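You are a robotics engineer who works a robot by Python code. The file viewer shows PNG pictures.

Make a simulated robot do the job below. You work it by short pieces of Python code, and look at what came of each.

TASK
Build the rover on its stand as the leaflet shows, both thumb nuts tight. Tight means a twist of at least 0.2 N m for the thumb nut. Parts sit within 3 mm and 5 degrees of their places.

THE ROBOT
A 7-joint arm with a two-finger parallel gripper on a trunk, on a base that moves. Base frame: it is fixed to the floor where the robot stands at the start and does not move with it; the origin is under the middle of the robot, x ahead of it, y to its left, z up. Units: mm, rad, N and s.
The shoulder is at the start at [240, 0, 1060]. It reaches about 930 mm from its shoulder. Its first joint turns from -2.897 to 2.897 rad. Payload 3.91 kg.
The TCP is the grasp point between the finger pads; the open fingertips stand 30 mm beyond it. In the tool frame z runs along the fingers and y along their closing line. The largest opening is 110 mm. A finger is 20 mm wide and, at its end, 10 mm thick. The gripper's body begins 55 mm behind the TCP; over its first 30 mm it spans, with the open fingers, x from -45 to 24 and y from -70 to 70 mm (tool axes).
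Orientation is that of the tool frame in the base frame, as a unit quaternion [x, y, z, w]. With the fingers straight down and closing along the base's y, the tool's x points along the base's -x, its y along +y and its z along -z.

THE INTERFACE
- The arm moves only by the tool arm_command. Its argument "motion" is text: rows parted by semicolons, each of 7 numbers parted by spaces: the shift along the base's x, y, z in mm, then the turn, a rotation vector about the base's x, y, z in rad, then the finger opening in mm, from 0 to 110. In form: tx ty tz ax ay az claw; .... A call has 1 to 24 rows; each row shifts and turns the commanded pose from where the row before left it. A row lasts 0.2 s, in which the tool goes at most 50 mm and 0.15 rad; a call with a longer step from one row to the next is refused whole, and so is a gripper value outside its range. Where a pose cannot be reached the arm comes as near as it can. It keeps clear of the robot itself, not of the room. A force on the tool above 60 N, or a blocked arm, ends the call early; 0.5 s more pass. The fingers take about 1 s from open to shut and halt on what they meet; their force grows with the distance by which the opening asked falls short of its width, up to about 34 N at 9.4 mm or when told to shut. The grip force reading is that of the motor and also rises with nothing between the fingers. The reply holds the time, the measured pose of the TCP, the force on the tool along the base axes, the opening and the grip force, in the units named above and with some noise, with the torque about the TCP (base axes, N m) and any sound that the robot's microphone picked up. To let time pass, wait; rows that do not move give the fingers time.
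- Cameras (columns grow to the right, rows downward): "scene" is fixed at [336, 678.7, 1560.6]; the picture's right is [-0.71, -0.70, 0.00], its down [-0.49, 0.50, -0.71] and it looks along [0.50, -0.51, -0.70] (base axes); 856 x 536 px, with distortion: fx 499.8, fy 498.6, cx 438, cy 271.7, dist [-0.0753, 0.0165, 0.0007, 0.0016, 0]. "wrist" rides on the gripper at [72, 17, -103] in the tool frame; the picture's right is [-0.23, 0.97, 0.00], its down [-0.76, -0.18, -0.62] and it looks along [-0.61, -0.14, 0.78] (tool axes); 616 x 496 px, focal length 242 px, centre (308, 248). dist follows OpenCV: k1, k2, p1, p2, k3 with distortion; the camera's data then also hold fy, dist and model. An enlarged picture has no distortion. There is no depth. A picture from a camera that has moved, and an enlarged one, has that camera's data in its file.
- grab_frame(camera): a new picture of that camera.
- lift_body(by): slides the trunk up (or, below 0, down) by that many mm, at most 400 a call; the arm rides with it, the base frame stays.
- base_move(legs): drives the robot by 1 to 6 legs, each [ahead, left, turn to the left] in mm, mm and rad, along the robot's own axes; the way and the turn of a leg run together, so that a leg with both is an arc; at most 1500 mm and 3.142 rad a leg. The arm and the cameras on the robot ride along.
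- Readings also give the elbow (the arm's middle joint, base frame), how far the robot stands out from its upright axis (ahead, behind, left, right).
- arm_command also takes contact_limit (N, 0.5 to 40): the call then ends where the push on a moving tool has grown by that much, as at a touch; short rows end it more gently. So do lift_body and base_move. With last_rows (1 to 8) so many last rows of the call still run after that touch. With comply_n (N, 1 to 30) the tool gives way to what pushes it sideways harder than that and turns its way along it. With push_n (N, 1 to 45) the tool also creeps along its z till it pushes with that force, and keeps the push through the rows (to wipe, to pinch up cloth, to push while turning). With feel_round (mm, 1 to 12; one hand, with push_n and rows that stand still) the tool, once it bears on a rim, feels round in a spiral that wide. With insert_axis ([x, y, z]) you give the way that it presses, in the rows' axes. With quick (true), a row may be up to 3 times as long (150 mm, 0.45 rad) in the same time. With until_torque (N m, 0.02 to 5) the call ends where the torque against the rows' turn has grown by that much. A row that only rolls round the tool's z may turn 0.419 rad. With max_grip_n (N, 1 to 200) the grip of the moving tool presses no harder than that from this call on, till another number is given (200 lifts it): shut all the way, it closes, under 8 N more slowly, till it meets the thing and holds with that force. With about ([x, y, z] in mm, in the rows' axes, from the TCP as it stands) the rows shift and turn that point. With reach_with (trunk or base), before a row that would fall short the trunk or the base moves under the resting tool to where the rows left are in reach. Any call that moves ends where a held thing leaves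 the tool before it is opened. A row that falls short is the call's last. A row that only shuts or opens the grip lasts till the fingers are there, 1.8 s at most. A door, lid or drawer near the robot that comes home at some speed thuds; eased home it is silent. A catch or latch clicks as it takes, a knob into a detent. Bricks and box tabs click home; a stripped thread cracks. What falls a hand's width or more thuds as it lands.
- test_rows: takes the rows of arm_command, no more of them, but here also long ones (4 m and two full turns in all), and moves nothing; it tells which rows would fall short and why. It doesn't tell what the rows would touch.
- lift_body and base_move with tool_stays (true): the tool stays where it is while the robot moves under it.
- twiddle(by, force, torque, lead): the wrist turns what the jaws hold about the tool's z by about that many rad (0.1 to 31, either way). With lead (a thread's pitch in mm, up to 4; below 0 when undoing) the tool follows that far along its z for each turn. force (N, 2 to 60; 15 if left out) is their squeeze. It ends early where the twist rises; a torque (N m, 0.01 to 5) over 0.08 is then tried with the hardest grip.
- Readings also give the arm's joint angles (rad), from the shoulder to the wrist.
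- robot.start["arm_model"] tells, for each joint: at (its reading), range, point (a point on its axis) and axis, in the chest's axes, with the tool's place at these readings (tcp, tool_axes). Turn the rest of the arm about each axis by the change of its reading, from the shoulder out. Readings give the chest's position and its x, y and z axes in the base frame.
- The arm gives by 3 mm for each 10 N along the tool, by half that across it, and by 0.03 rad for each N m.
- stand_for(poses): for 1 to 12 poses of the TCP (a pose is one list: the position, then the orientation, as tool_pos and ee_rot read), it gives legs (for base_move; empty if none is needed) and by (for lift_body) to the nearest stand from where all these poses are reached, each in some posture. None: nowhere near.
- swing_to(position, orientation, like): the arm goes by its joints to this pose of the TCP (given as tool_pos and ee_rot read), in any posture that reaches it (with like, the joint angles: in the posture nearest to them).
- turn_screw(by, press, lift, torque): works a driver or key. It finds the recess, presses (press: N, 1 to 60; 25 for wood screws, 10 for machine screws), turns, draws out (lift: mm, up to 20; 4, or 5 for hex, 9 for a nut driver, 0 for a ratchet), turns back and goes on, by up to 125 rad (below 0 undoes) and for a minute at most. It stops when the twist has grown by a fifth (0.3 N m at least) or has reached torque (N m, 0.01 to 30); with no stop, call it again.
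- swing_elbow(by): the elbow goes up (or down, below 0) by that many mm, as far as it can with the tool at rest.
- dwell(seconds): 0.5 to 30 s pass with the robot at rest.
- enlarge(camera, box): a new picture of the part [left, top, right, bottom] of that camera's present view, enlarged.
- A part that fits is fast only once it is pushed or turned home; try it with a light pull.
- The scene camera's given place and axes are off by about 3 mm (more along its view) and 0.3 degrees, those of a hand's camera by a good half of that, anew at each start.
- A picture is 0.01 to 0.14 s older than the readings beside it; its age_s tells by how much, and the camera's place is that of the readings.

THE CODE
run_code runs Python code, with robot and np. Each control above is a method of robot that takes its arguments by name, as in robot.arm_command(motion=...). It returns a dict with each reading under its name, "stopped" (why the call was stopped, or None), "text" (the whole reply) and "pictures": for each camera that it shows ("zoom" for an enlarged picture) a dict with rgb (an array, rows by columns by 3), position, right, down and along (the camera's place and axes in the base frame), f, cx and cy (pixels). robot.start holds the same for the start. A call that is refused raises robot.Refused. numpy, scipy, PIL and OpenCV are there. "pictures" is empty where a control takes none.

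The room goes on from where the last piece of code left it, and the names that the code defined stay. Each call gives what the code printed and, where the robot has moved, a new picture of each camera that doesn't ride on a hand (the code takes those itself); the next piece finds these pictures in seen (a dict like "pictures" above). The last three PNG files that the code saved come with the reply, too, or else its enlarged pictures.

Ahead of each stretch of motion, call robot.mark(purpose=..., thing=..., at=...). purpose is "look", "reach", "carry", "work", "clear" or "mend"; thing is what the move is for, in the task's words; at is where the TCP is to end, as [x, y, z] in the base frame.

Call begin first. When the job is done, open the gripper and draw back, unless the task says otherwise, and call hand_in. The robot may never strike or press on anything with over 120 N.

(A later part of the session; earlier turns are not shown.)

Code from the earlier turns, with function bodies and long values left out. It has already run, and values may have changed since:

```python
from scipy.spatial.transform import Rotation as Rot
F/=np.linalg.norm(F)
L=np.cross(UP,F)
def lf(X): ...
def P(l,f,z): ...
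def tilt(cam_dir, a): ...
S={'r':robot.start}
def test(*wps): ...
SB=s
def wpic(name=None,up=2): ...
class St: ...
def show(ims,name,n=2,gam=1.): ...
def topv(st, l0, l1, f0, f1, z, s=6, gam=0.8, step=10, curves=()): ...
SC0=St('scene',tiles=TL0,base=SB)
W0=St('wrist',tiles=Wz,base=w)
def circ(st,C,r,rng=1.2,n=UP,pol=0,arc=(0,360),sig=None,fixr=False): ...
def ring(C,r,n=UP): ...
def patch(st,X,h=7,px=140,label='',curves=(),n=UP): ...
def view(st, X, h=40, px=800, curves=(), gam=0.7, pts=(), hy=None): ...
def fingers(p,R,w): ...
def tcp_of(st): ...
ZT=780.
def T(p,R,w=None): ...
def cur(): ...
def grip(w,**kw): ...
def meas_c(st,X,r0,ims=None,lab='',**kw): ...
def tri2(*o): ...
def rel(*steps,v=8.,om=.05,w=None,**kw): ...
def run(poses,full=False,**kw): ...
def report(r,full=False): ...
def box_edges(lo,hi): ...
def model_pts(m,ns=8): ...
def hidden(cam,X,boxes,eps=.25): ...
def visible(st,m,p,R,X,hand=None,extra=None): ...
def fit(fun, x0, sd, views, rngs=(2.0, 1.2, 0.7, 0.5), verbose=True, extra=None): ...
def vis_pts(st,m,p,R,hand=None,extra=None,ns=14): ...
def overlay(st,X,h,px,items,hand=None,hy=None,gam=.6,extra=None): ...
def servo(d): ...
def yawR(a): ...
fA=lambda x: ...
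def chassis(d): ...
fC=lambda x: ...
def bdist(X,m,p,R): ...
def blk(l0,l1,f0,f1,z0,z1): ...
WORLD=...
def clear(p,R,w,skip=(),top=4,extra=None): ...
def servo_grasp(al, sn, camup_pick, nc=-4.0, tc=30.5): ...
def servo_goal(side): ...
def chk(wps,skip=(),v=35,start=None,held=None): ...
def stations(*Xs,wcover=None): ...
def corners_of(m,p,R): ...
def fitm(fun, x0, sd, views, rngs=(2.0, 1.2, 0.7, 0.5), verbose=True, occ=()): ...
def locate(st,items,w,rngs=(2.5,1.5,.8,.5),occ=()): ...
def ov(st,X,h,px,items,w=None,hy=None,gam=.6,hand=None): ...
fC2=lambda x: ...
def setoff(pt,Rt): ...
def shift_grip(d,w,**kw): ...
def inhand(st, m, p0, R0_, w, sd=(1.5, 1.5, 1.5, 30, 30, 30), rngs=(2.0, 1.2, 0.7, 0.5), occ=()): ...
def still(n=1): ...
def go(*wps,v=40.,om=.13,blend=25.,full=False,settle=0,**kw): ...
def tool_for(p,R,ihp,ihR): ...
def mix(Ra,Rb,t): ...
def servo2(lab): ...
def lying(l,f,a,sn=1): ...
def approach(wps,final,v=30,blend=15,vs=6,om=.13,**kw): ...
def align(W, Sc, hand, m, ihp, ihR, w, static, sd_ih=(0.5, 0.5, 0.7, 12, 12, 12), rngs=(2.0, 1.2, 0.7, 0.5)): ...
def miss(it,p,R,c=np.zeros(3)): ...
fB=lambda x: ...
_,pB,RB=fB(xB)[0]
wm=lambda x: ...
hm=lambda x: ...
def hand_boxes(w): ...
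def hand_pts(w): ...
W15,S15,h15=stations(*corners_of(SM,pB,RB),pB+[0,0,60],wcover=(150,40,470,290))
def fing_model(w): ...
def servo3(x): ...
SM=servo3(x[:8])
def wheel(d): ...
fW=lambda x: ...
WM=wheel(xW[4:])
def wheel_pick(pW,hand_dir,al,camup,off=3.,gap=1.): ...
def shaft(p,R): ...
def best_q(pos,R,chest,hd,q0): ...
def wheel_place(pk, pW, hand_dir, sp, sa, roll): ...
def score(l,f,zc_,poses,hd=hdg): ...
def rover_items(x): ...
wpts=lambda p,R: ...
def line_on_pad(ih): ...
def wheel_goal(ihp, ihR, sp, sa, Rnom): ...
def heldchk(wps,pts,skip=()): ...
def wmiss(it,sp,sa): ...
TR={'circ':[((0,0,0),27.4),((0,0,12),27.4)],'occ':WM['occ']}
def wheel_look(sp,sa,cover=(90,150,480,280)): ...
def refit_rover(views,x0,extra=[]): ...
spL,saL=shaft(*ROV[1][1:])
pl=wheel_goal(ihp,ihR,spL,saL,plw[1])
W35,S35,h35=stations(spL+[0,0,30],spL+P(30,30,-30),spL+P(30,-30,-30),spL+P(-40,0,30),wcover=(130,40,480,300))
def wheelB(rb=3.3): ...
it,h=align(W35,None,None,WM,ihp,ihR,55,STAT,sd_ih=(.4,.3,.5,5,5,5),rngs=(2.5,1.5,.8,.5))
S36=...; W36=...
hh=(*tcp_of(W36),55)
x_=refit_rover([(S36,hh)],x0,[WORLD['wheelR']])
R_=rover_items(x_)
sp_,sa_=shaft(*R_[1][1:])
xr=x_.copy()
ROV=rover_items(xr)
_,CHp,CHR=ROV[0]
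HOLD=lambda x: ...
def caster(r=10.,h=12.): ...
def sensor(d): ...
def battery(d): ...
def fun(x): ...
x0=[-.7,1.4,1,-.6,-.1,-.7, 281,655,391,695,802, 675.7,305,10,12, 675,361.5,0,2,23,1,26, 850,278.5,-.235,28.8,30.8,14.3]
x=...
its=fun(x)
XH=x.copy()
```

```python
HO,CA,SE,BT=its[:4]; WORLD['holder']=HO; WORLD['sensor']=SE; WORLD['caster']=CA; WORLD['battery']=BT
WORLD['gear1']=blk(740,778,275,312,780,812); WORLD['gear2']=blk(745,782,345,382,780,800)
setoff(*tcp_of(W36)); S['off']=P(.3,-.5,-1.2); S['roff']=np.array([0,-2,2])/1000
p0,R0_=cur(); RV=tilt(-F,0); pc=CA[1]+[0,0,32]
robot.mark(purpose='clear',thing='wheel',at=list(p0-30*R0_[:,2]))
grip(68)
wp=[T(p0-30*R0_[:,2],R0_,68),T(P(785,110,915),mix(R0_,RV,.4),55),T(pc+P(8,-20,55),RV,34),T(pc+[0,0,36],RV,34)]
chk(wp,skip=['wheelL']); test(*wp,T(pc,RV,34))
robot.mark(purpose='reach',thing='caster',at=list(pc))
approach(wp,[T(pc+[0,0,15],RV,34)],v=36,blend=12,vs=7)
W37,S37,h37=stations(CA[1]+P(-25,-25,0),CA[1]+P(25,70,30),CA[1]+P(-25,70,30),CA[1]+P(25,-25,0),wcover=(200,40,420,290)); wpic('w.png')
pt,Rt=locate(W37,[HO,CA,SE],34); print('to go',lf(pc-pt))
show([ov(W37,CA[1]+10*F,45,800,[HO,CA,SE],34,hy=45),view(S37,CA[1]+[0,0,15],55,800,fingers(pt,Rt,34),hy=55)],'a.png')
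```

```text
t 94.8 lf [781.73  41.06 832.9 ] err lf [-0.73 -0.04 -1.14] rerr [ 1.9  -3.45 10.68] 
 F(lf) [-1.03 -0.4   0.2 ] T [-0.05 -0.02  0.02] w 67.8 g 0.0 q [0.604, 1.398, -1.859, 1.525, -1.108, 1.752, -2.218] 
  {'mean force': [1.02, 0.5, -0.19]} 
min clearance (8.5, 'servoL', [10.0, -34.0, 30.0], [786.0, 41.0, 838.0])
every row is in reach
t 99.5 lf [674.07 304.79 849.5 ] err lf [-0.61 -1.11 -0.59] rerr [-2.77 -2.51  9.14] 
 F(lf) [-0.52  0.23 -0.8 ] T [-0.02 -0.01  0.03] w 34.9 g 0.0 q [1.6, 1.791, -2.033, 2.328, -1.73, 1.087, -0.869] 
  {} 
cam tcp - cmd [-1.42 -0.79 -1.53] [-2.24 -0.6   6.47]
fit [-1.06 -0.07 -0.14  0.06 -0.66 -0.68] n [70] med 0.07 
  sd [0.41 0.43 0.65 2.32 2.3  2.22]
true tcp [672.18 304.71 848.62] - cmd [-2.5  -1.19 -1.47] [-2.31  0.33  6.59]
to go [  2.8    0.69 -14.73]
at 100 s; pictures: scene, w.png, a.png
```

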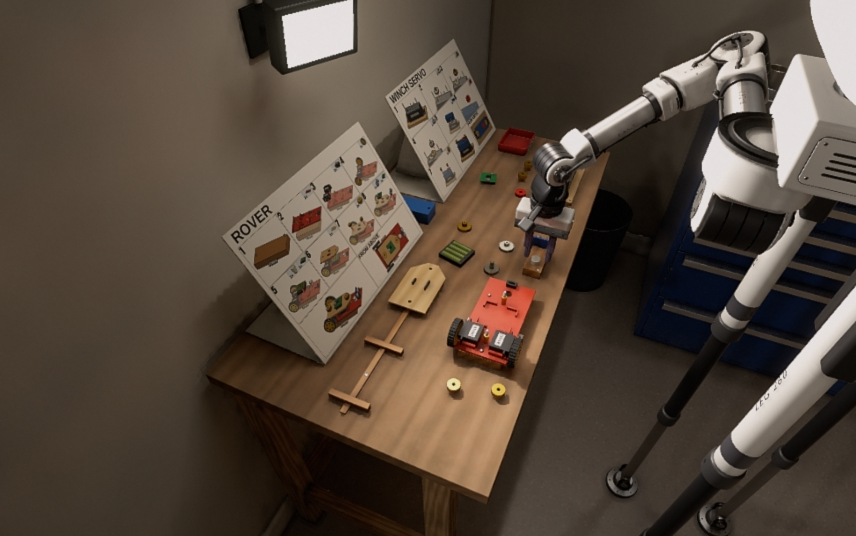

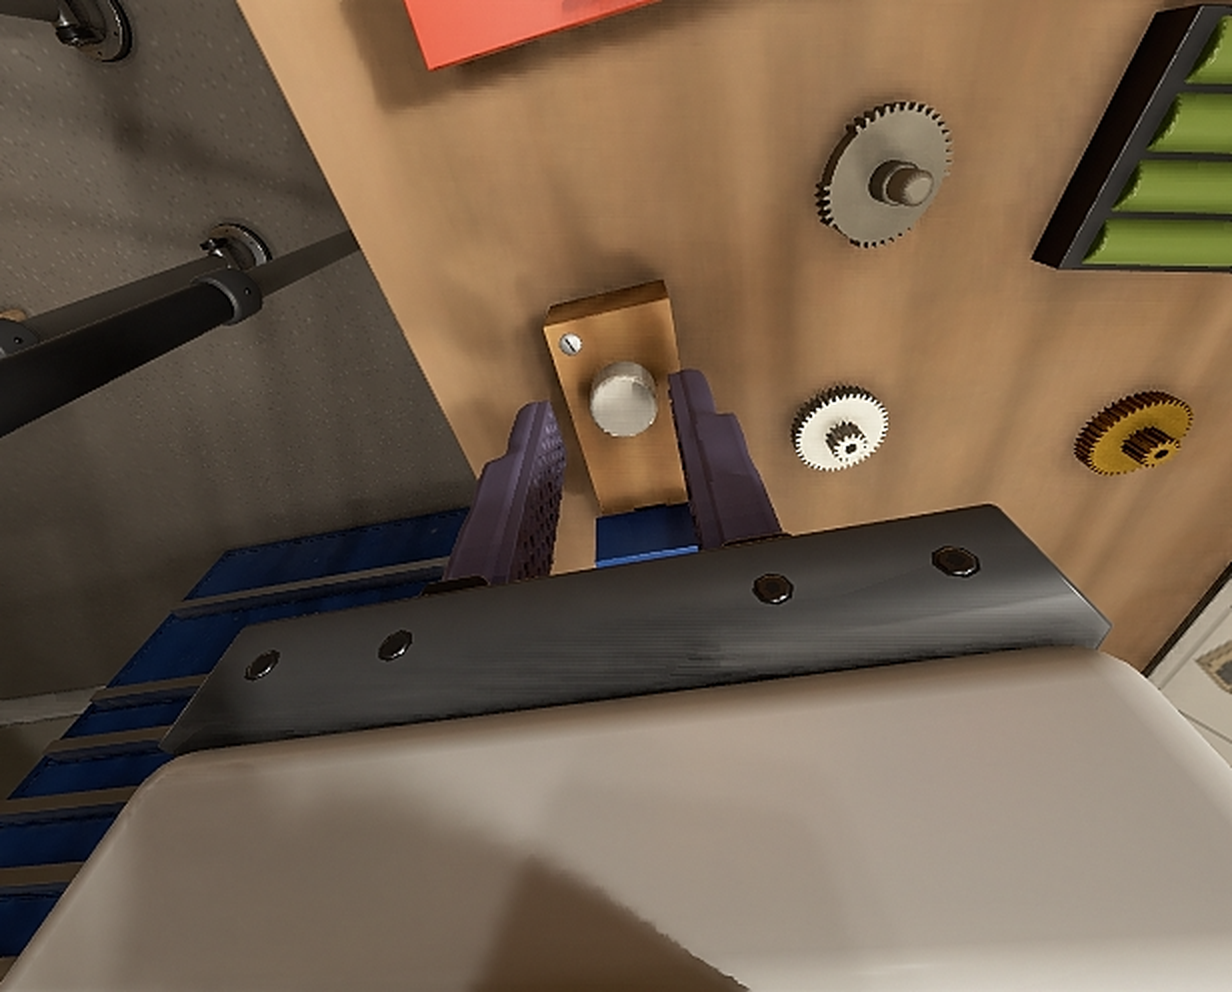

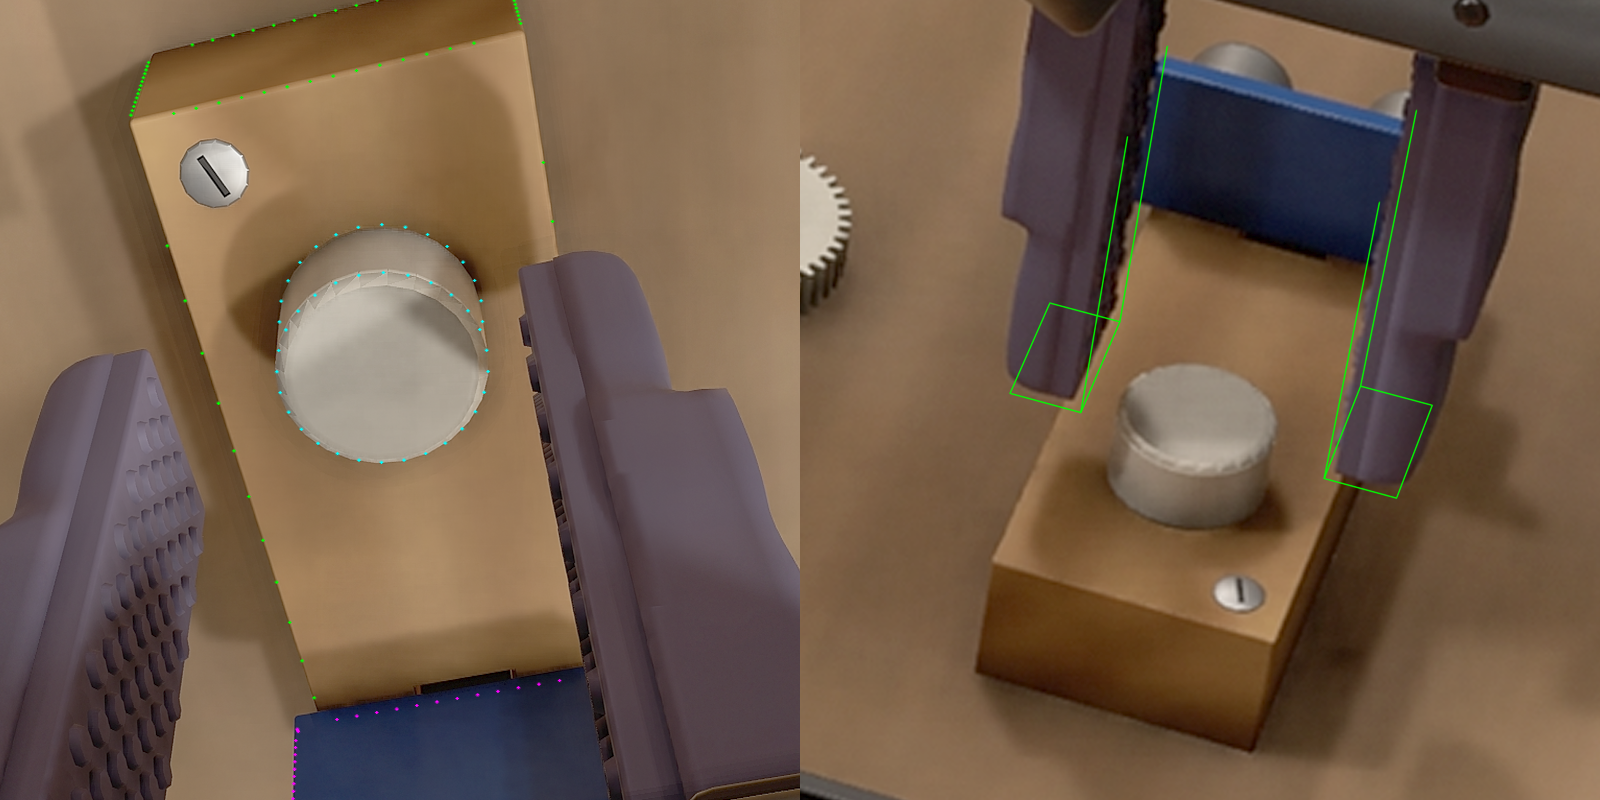

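```python
W37.cover(490,0,616,160)
r=rel(np.r_[P(2.0,.5,-5),.002,0,-.004],P(0,0,-9.5),v=5,contact_limit=4)
W38=St('wrist').cover(260,150,360,280)
pt,Rt=locate(W38,[HO,CA,SE],34); print('to go',lf(pc-pt))
show([ov(W38,CA[1]+10*F,40,700,[HO,CA,SE],34,hy=40)],'a.png',1)
```

```text
t 100.8 lf [675.48 305.87 834.8 ] err lf [-1.21 -0.53 -0.79] rerr [-4.78 -2.52 13.13] 
 F(lf) [ 0.11  0.26 -0.4 ] T [ 0.   -0.03 -0.01] w 34.9 g 0.1 q [1.581, 1.765, -2.066, 2.306, -1.766, 1.077, -0.859] 
  {} 
fit [-1.32  1.01  0.38 -0.85 -0.83 -0.46] n [68] med 0.08 
  sd [0.38 0.4  0.61 2.32 2.35 2.37]
true tcp [674.94 304.51 833.94] - cmd [-1.75 -1.89 -1.64] [-3.63 -0.99  9.98]
to go [ 0.05  0.89 -0.06]
at 101 s; pictures: scene, a.png
```

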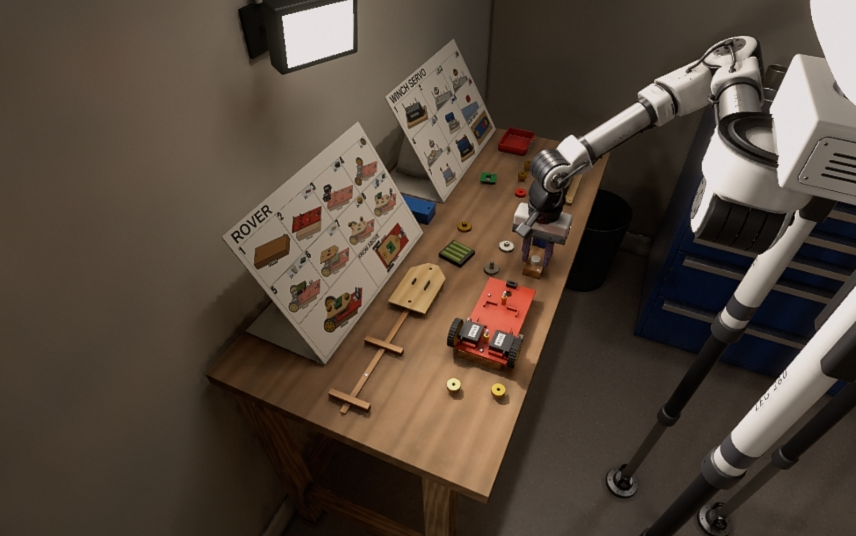

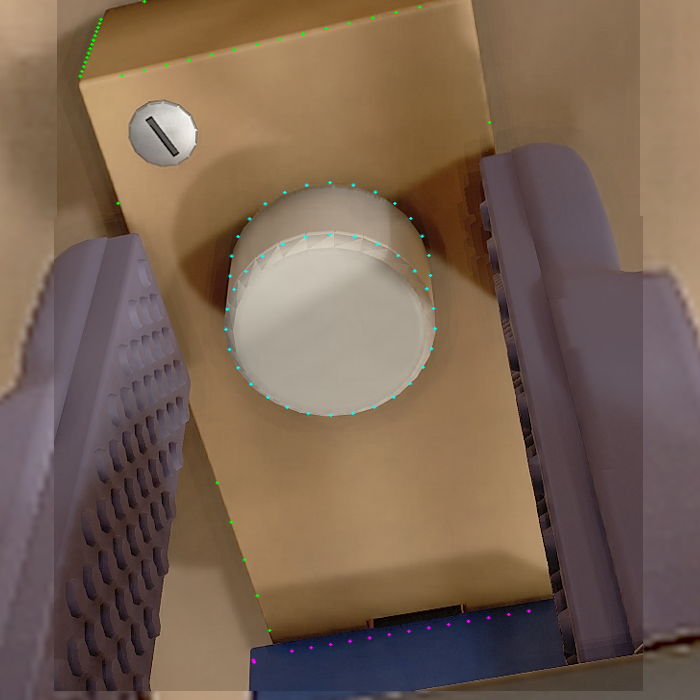

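```python
ihp,ihR=Rt.T@(CA[1]-pt),Rt.T@CA[2]; ihp[1]=0
grip(0,max_grip_n=15)
CAm=CA[0]; CAm['_X']=model_pts(CAm)[0]; del WORLD['caster']
S['off']=P(-1.,-1.2,-1.5); S['roff']=np.array([-3,-1,8])/1000
pH=CHp+CHR@np.array([158.1,0,0]); pl=(pH-RV@ihp,RV)
robot.mark(purpose='carry',thing='caster',at=list(pl[0]))
r=rel([0,0,26],v=6,contact_limit=8)
Sx=St('scene',base=SB).shoot(CA[1]+[0,0,15]); pt,Rt=tcp_of(St('wrist'))
show([patch(Sx,CA[1]+[0,0,20],25,600,n=F),view(Sx,CA[1]+[0,0,18],30,600)],'a.png'); print(lf(pt+Rt@ihp))
```

```text
t 102.2 lf [676.38 304.07 834.9 ] err lf [-0.3  -2.33 -0.69] rerr [-4.78 -2.52 13.13] 
 F(lf) [-1.   -1.03  0.7 ] T [ 0.01  0.07 -0.03] w 20.7 g 12.9 q [1.581, 1.765, -2.066, 2.307, -1.766, 1.077, -0.855] 
  {'mean force': [-0.14, -0.17, 0.08]} 
t 103.8 lf [676.03 305.54 860.3 ] err lf [-0.65 -0.86 -1.29] rerr [-4.78 -2.52 13.13] 
 F(lf) [ 0.22 -0.02  0.1 ] T [-0.05 -0.06  0.  ] w 20.7 g 13.1 q [1.604, 1.812, -2.005, 2.332, -1.695, 1.093, -0.88] 
  {} 
[674.86 305.27 829.41]
at 104 s; pictures: scene, a.png
```

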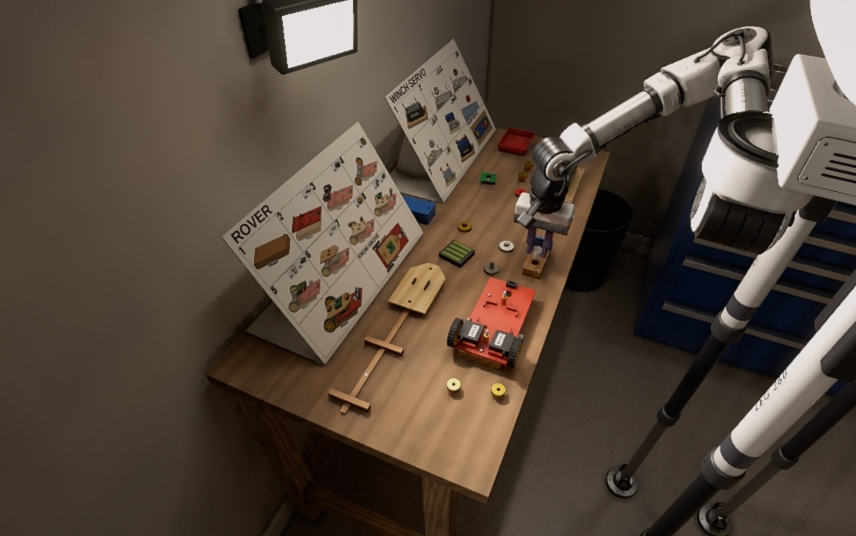

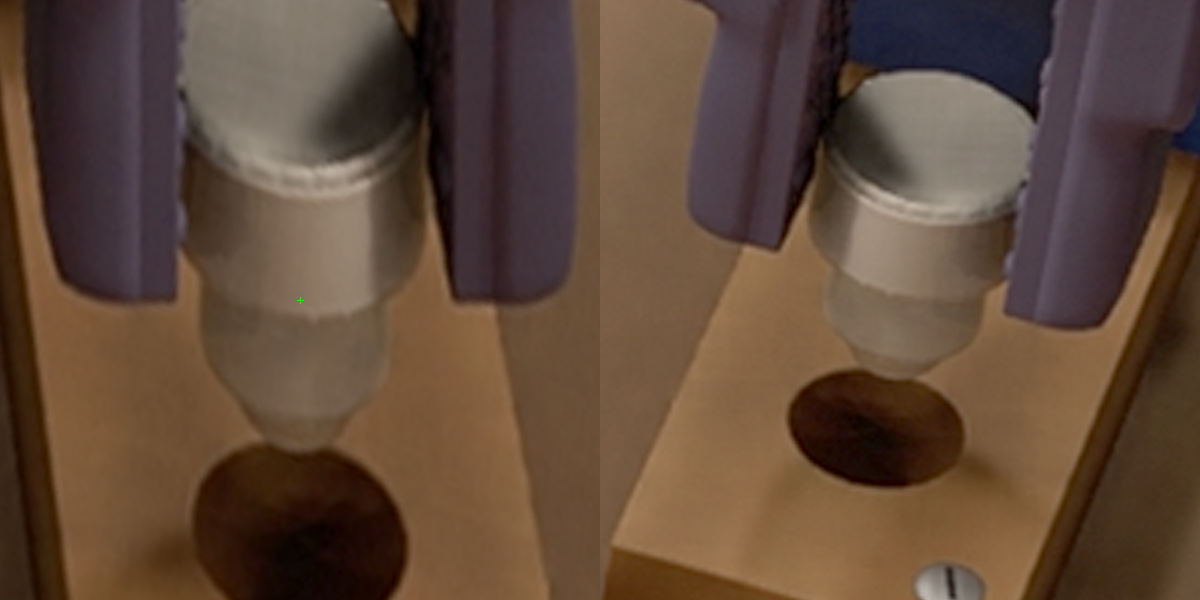

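```python
p0,R0_=cur()
wp=[T(p0+P(5,-20,16),RV,0),T(pl[0]+P(0,10,38),RV,0),T(pl[0]+[0,0,30],RV,0)]
chk([(a,b,21) for a,b,c in wp],start=(S['cp'],S['cR'],21))
approach(wp,[T(pl[0]+[0,0,16],RV,0)],v=25,blend=10,vs=6)
W39,S39,h39=stations(pH+P(-40,-60,0),pH+P(40,30,30),pH+P(-40,30,30),pH+P(40,-60,0),wcover=(180,20,440,290)); wpic('w.png')
STAT=ROV+[WORLD['wheelL'],WORLD['wheelR']]
it,h=align(W39,S39,h39,CAm,ihp,ihR,21,STAT,sd_ih=(.7,.4,.5,10,10,1))
d=it[0][1]-pH; print('caster - goal',lf(d),lf(it[0][2][:,2]))
show([ov(W39,pH+[0,0,10]-10*F,40,800,it,21,hy=40),ov(S39,pH+[0,0,10],45,800,it,hand=h,hy=45)],'a.png')
```

```text
min clearance (17.3, 'chassis', [10.0, -10.0, 30.0], [701.0, 186.0, 872.0])
t 106.5 lf [700.4  184.61 856.6 ] err lf [-0.91 -1.13 -0.91] rerr [-4.64  0.13 15.14] 
 F(lf) [0.  0.  0.7] T [-0.01 -0.   -0.01] w 20.7 g 12.2 q [1.278, 1.749, -1.99, 2.396, -1.761, 1.159, -0.464] 
  {} 
cam tcp - cmd [-1.86 -3.12  0.74] [-5.08 -0.69 11.42]
fit [ 0.1   0.26  1.94  0.02  0.02 -0.51 -0.62 -0.01 -0.07 -0.03  0.56 -0.  ] n [469, 634] med 0.11 
  sd [0.34 0.32 0.25 2.13 2.01 1.64 0.35 0.28 0.41 9.79 9.6  1.  ]
true tcp - cmd [-2.07 -1.72 -0.61] [-5.1  -0.39 11.84]
caster - goal [-1.12  0.15 16.97] [-0. -0.  1.]
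at 107 s; pictures: scene, w.png, a.png
```

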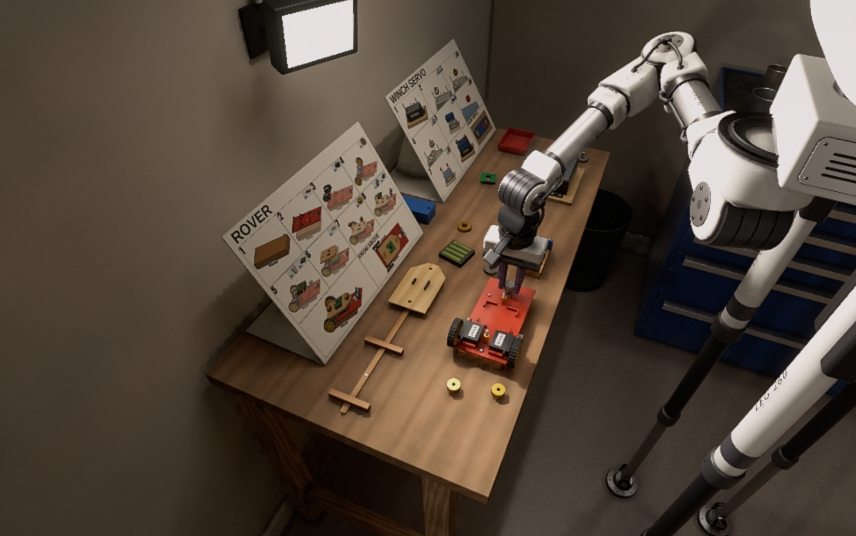

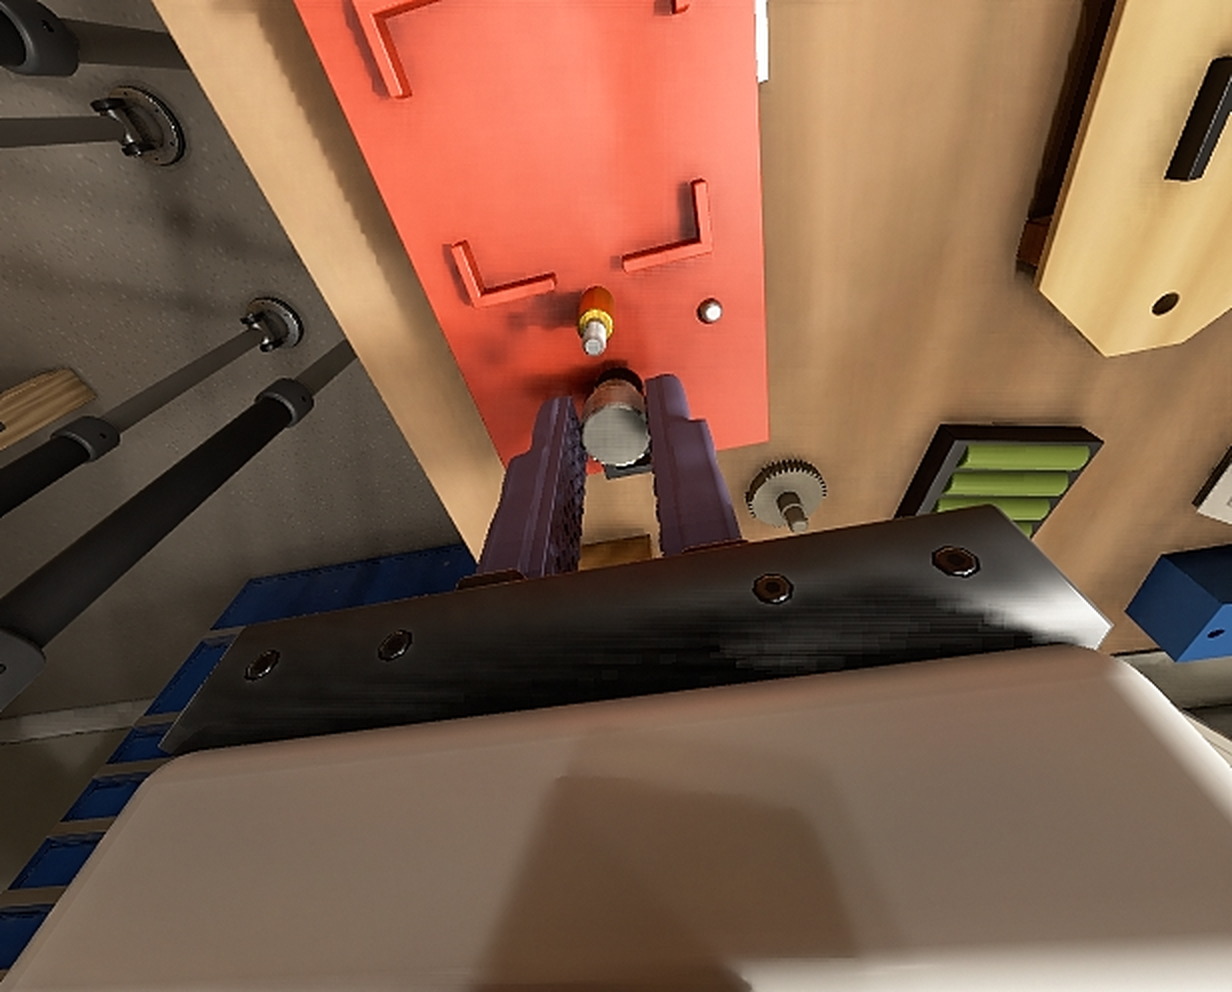

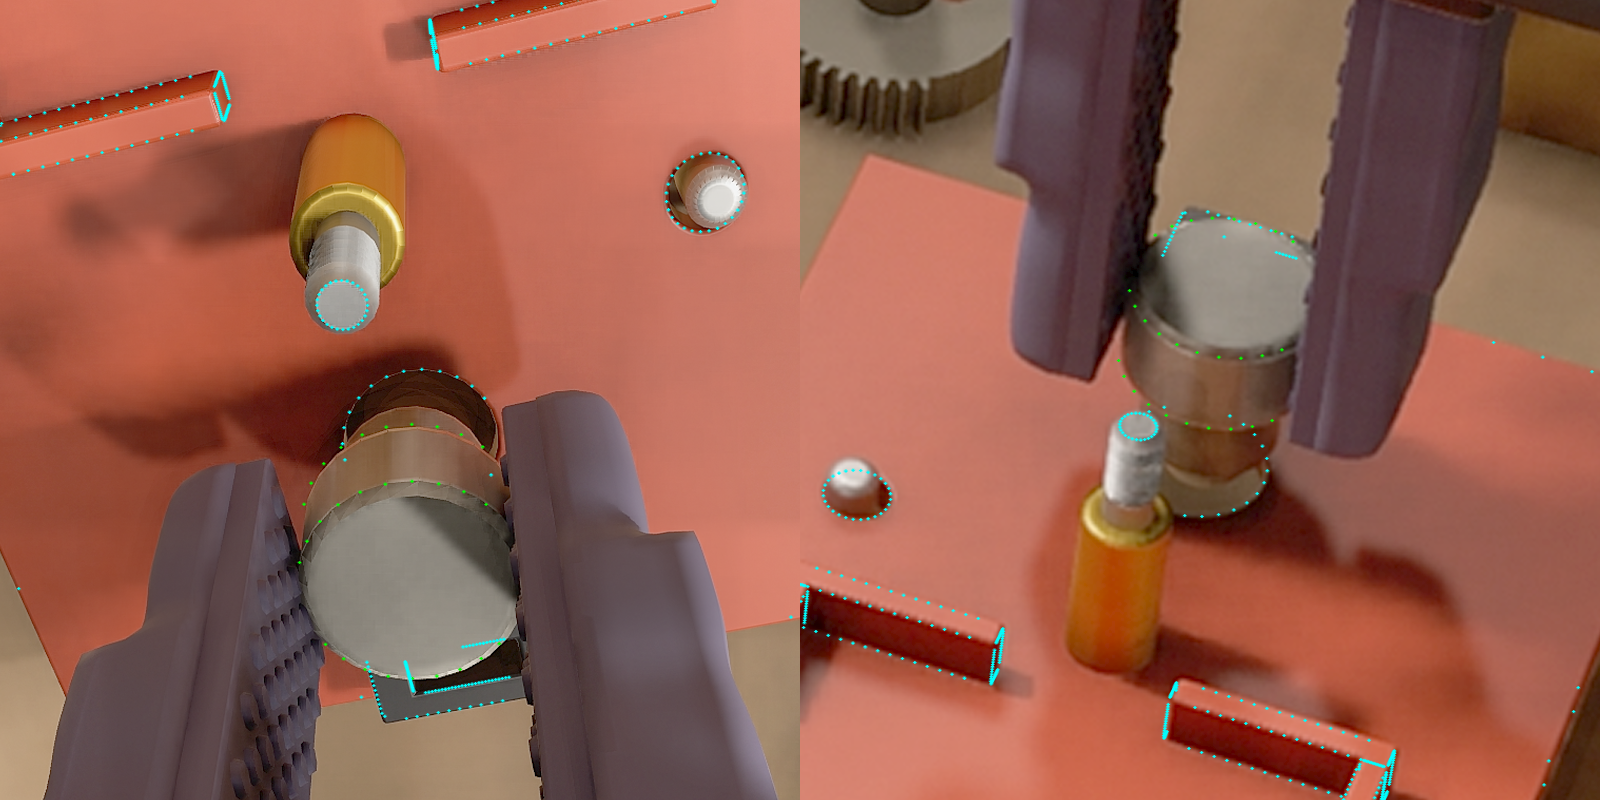

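```python
r=rel(P(.9,-.1,-2),P(0,0,-17.5),v=3,contact_limit=6)
W40,S40,h40=stations(pH+P(-40,-60,0),pH+P(40,30,30),pH+P(-40,30,30),pH+P(40,-60,0),wcover=(220,90,400,270))
it,h=align(W40,S40,h40,CAm,ihp,ihR,21,STAT,sd_ih=(.7,.4,.5,10,10,1))
d=it[0][1]-pH; print('caster - goal',lf(d),lf(it[0][2][:,2]))
show([ov(W40,pH+[0,0,5]-10*F,40,800,it,21,hy=30),ov(S40,pH+[0,0,5],45,800,it,hand=h,hy=34)],'a.png')
```

```text
t 108.1 lf [701.45 185.77 851.2 ] err lf [-0.73  0.13 -1.5 ] rerr [-3.   -1.01 15.13] 
 F(lf) [ 0.37 -0.39  1.2 ] T [-0.01 -0.03 -0.02] w 20.7 g 12.5 q [1.279, 1.745, -1.984, 2.393, -1.758, 1.162, -0.469] 
  {'stopped in row 5': "the force on the tool changed by as much as was asked; the commanded pose now lies on the row's line, as far along as the tool got"} stopped in row 5: the force on the tool changed by as much as was asked; the commanded pose now lies on the row's line, as far along as the tool got
cam tcp - cmd [-1.15 -1.6   0.09] [-2.93 -0.58 12.82]
fit [-0.66 -1.1   1.79  0.02 -0.97  0.81 -0.64  0.04 -0.14  0.41  0.09 -0.  ] n [452, 620] med 0.12 
  sd [0.33 0.32 0.24 2.12 2.   1.59 0.34 0.23 0.42 9.68 9.67 1.  ]
true tcp - cmd [-1.97 -1.52 -1.99] [-2.95 -0.32 11.58]
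caster - goal [-0.06  0.21 10.84] [-0.  0.  1.]
at 108 s; pictures: scene, a.png
```

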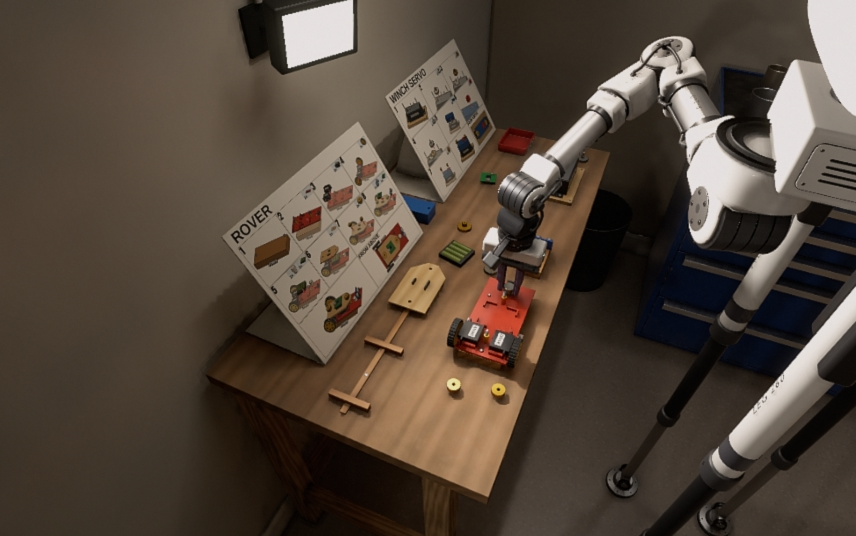

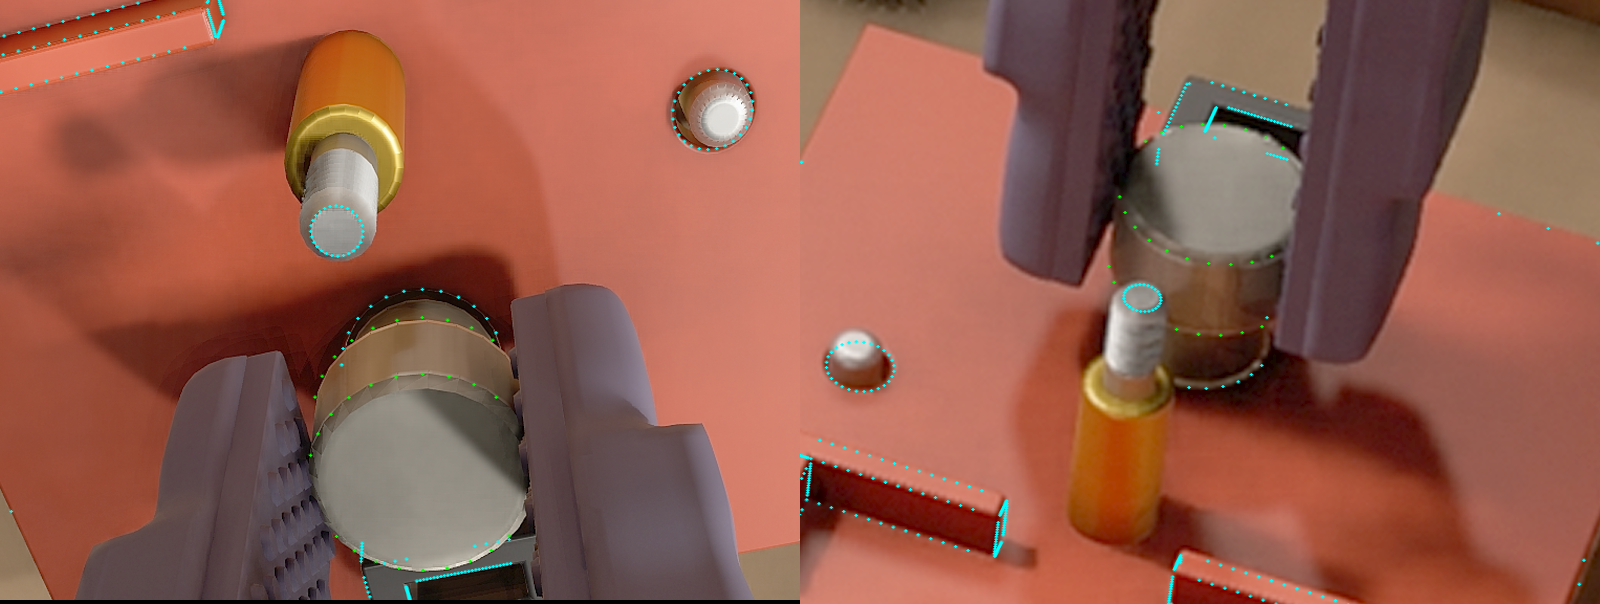

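```python
ims=[]
for st,arc in ((W40,(125,235)),(S40,(150,250))):
    C1,r1,e1=circ(st,pH,8.6,rng=.45,arc=arc,fixr=True); print('rim',lf(C1-pH),e1)
    ims.append(patch(st,pH-4*F,11,800,'',[ring(pH,8.6)]))
show(ims,'a.png')
```

```text
rim [0.06 0.21 0.  ] 0.0485976645523484
rim [0.15 0.02 0.  ] 0.07011994884765671
at 108 s; pictures: a.png
```

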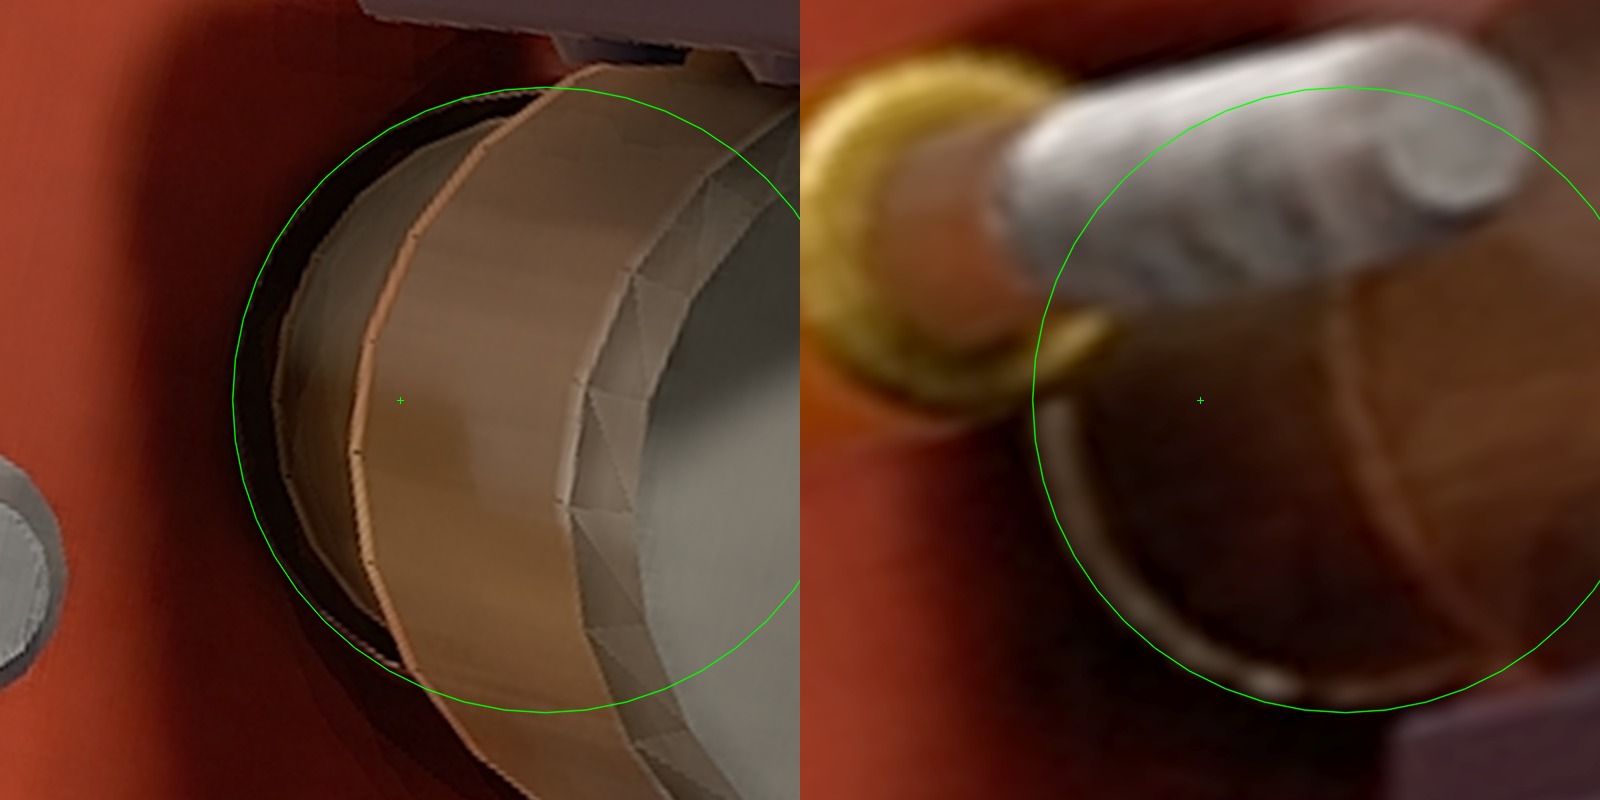

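```python
r=rel(P(.1,-.55,0),P(0,0,-3),P(0,0,-10),v=2.5,contact_limit=6)
W40,S40,h40=stations(pH+P(-40,-60,0),pH+P(40,30,30),pH+P(-40,30,30),pH+P(40,-60,0),wcover=(220,90,400,270))
it,h=align(W40,S40,h40,CAm,ihp,ihR,21,STAT,sd_ih=(.7,.4,.5,10,10,1))
d=it[0][1]-pH; print('caster - goal',lf(d),lf(it[0][2][:,2]))
show([ov(W40,pH+[0,0,5]-10*F,40,800,it,21,hy=30),ov(S40,pH+[0,0,5],45,800,it,hand=h,hy=34)],'a.png')
```

```text
t 109.7 lf [702.55 183.19 841.5 ] err lf [ 0.27 -1.9   1.8 ] rerr [-4.14 -2.64  5.15] 
 F(lf) [0.93 0.36 5.6 ] T [-0.02 -0.03  0.01] w 20.7 g 12.5 q [1.267, 1.728, -2.011, 2.382, -1.789, 1.157, -0.45] 
  {'heard': 'snap'} 
cam tcp - cmd [-1.6  -3.41  0.22] [-4.48 -1.56  6.32]
fit [ 0.21  1.45  0.59 -0.99 -1.18  1.87 -0.63  0.03 -0.16  0.09  0.44 -0.  ] n [458, 618] med 0.12 
  sd [0.32 0.31 0.23 2.11 2.07 1.64 0.35 0.27 0.44 9.8  9.72 1.  ]
true tcp - cmd [-1.9  -1.83  0.73] [-5.44 -1.93  4.12]
caster - goal [ 0.11 -0.56  0.59] [-0. -0.  1.]
at 110 s; pictures: scene, a.png
```

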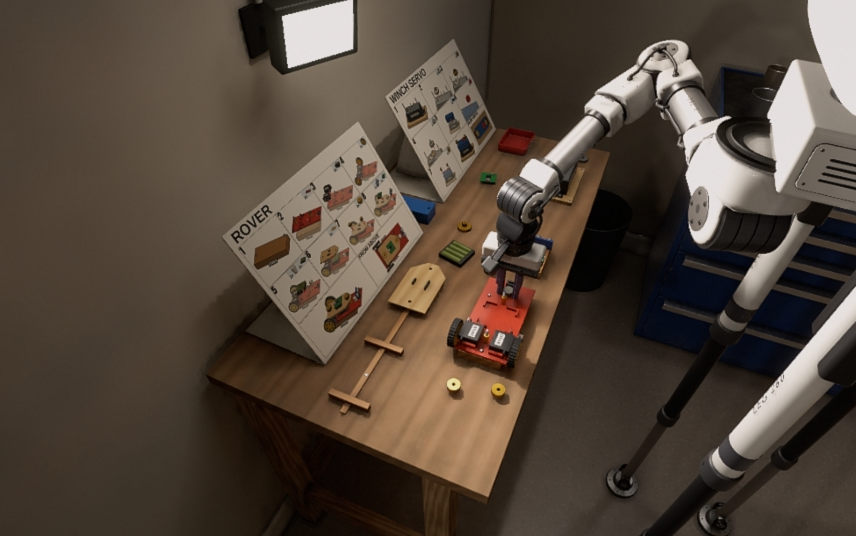

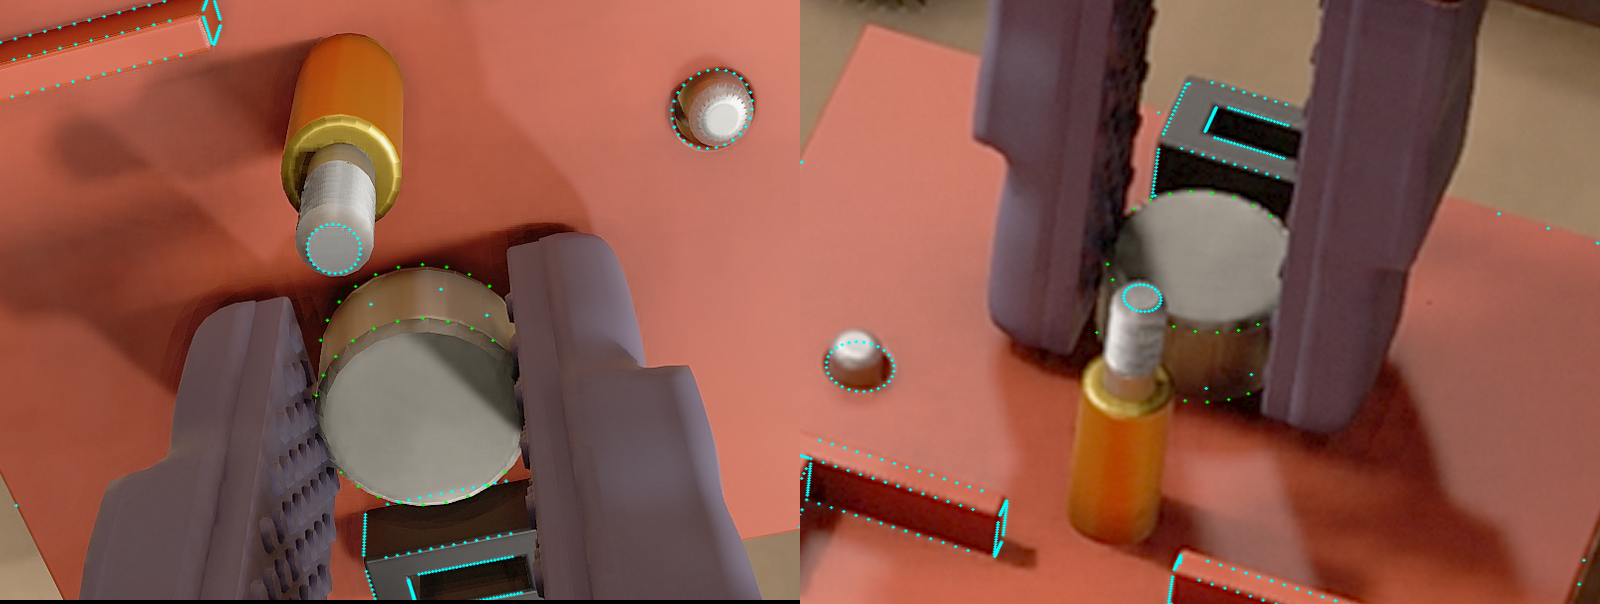

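```python
WORLD['caster']=(CAm,pH,CA[2]); BM,pBt,RBt=BT; BM['_X']=model_pts(BM)[0]
robot.mark(purpose='clear',thing='caster',at=list(pH+[0,0,75]))
grip(32)
S['off']=P(-1.5,-1.5,-1.3); S['roff']=np.array([-4,-1,7])/1000
p0,R0_=cur(); Rb=tilt(-RBt[:,0],0); pb=pBt+[0,0,33]
wp=[T(p0+[0,0,50],R0_,34),T(pb+P(-30,-15,62),Rb,72),T(pb+[0,0,36],Rb,74)]
chk(wp[1:],start=wp[0]); print(clear(pb,Rb,74))
robot.mark(purpose='reach',thing='battery',at=list(pb))
approach(wp,[T(pb+[0,0,17],Rb,74)],v=32,blend=15,vs=7)
W41,S41,h41=stations(*corners_of(BM,pBt,RBt),pBt+RBt@[30,-31,0],pBt+RBt@[-30,31,0],wcover=(190,0,440,290)); wpic('w.png')
def funb(x): W41.d=x[:6].copy(); return [(battery(x[9:12]),P(x[6],x[7],ZT),yawR(x[8]))]
x=fitm(funb,[0]*6+list(XH[22:28]),[1.2]*3+[2.5]*3+[.3,.3,.005,.3,.3,.4],[(W41,(0,0,74)),(SC0,None),(W15,(0,0,63))],rngs=(3,2,1,.5)); BM,pBt,RBt=funb(x)[0]; BM['_X']=model_pts(BM)[0]
pt,Rt=tcp_of(W41); Rb=tilt(-RBt[:,0],0); pb=pBt+[0,0,33]; print('to go',lf(pb-pt),1000*Rot.from_matrix(Rb@Rt.T).as_rotvec(),'off',lf(pt-S['cp']))
show([ov(W41,pBt,50,800,[(BM,pBt,RBt)],74,hy=45),view(S41,pBt+[0,0,15],60,800,fingers(pt,Rt,74),hy=54)],'a.png')
```

```text
t 110.9 lf [702.55 183.19 841.5 ] err lf [ 0.27 -1.9   1.8 ] rerr [-1.36 -2.13  5.14] 
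 F(lf) [-0.39  0.17  0.2 ] T [-0.01 -0.01  0.01] w 31.9 g 0.1 q [1.269, 1.73, -2.011, 2.384, -1.787, 1.157, -0.452] 
  {'mean force': [-0.14, -0.15, 0.33]} 
min clearance (21.9, 'gear1', [-10.0, -46.0, 30.0], [838.0, 274.0, 862.0])
[(2.7, 'table', [-10.0, 37.0, 30.0]), (6.3, 'battery', [4.0, 37.0, 21.0]), (18.6, 'gear1', [-12.0, -52.0, 2.0]), (50.2, 'deck', [12.0, -37.0, 8.0])]
t 114.0 lf [850.36 280.42 830.5 ] err lf [-1.08 -0.09 -0.8 ] rerr [ 0.16  0.65 11.78] 
 F(lf) [ 0.94 -0.49  0.9 ] T [ 0.01 -0.04 -0.02] w 73.9 g 0.1 q [1.166, 1.663, -1.963, 1.822, -1.573, 1.166, -0.702] 
  {} 
cam tcp - cmd [-0.39 -1.74 -0.94] [-1.8   1.29 13.11]
fit [ -1.82   0.65   1.11  -0.7   -1.2   -0.29 850.01 279.1   -0.24  28.63  30.8   13.21] n [53, 47, 43] med 0.07 
  sd [0.42 0.45 0.59 2.34 2.35 2.4  0.11 0.16 0.   0.13 0.09 0.19]
to go [  1.28   0.09 -16.95] [-1.61 -3.5  -5.84] off [-2.72 -1.5  -1.35]
at 114 s; pictures: scene, w.png, a.png
```

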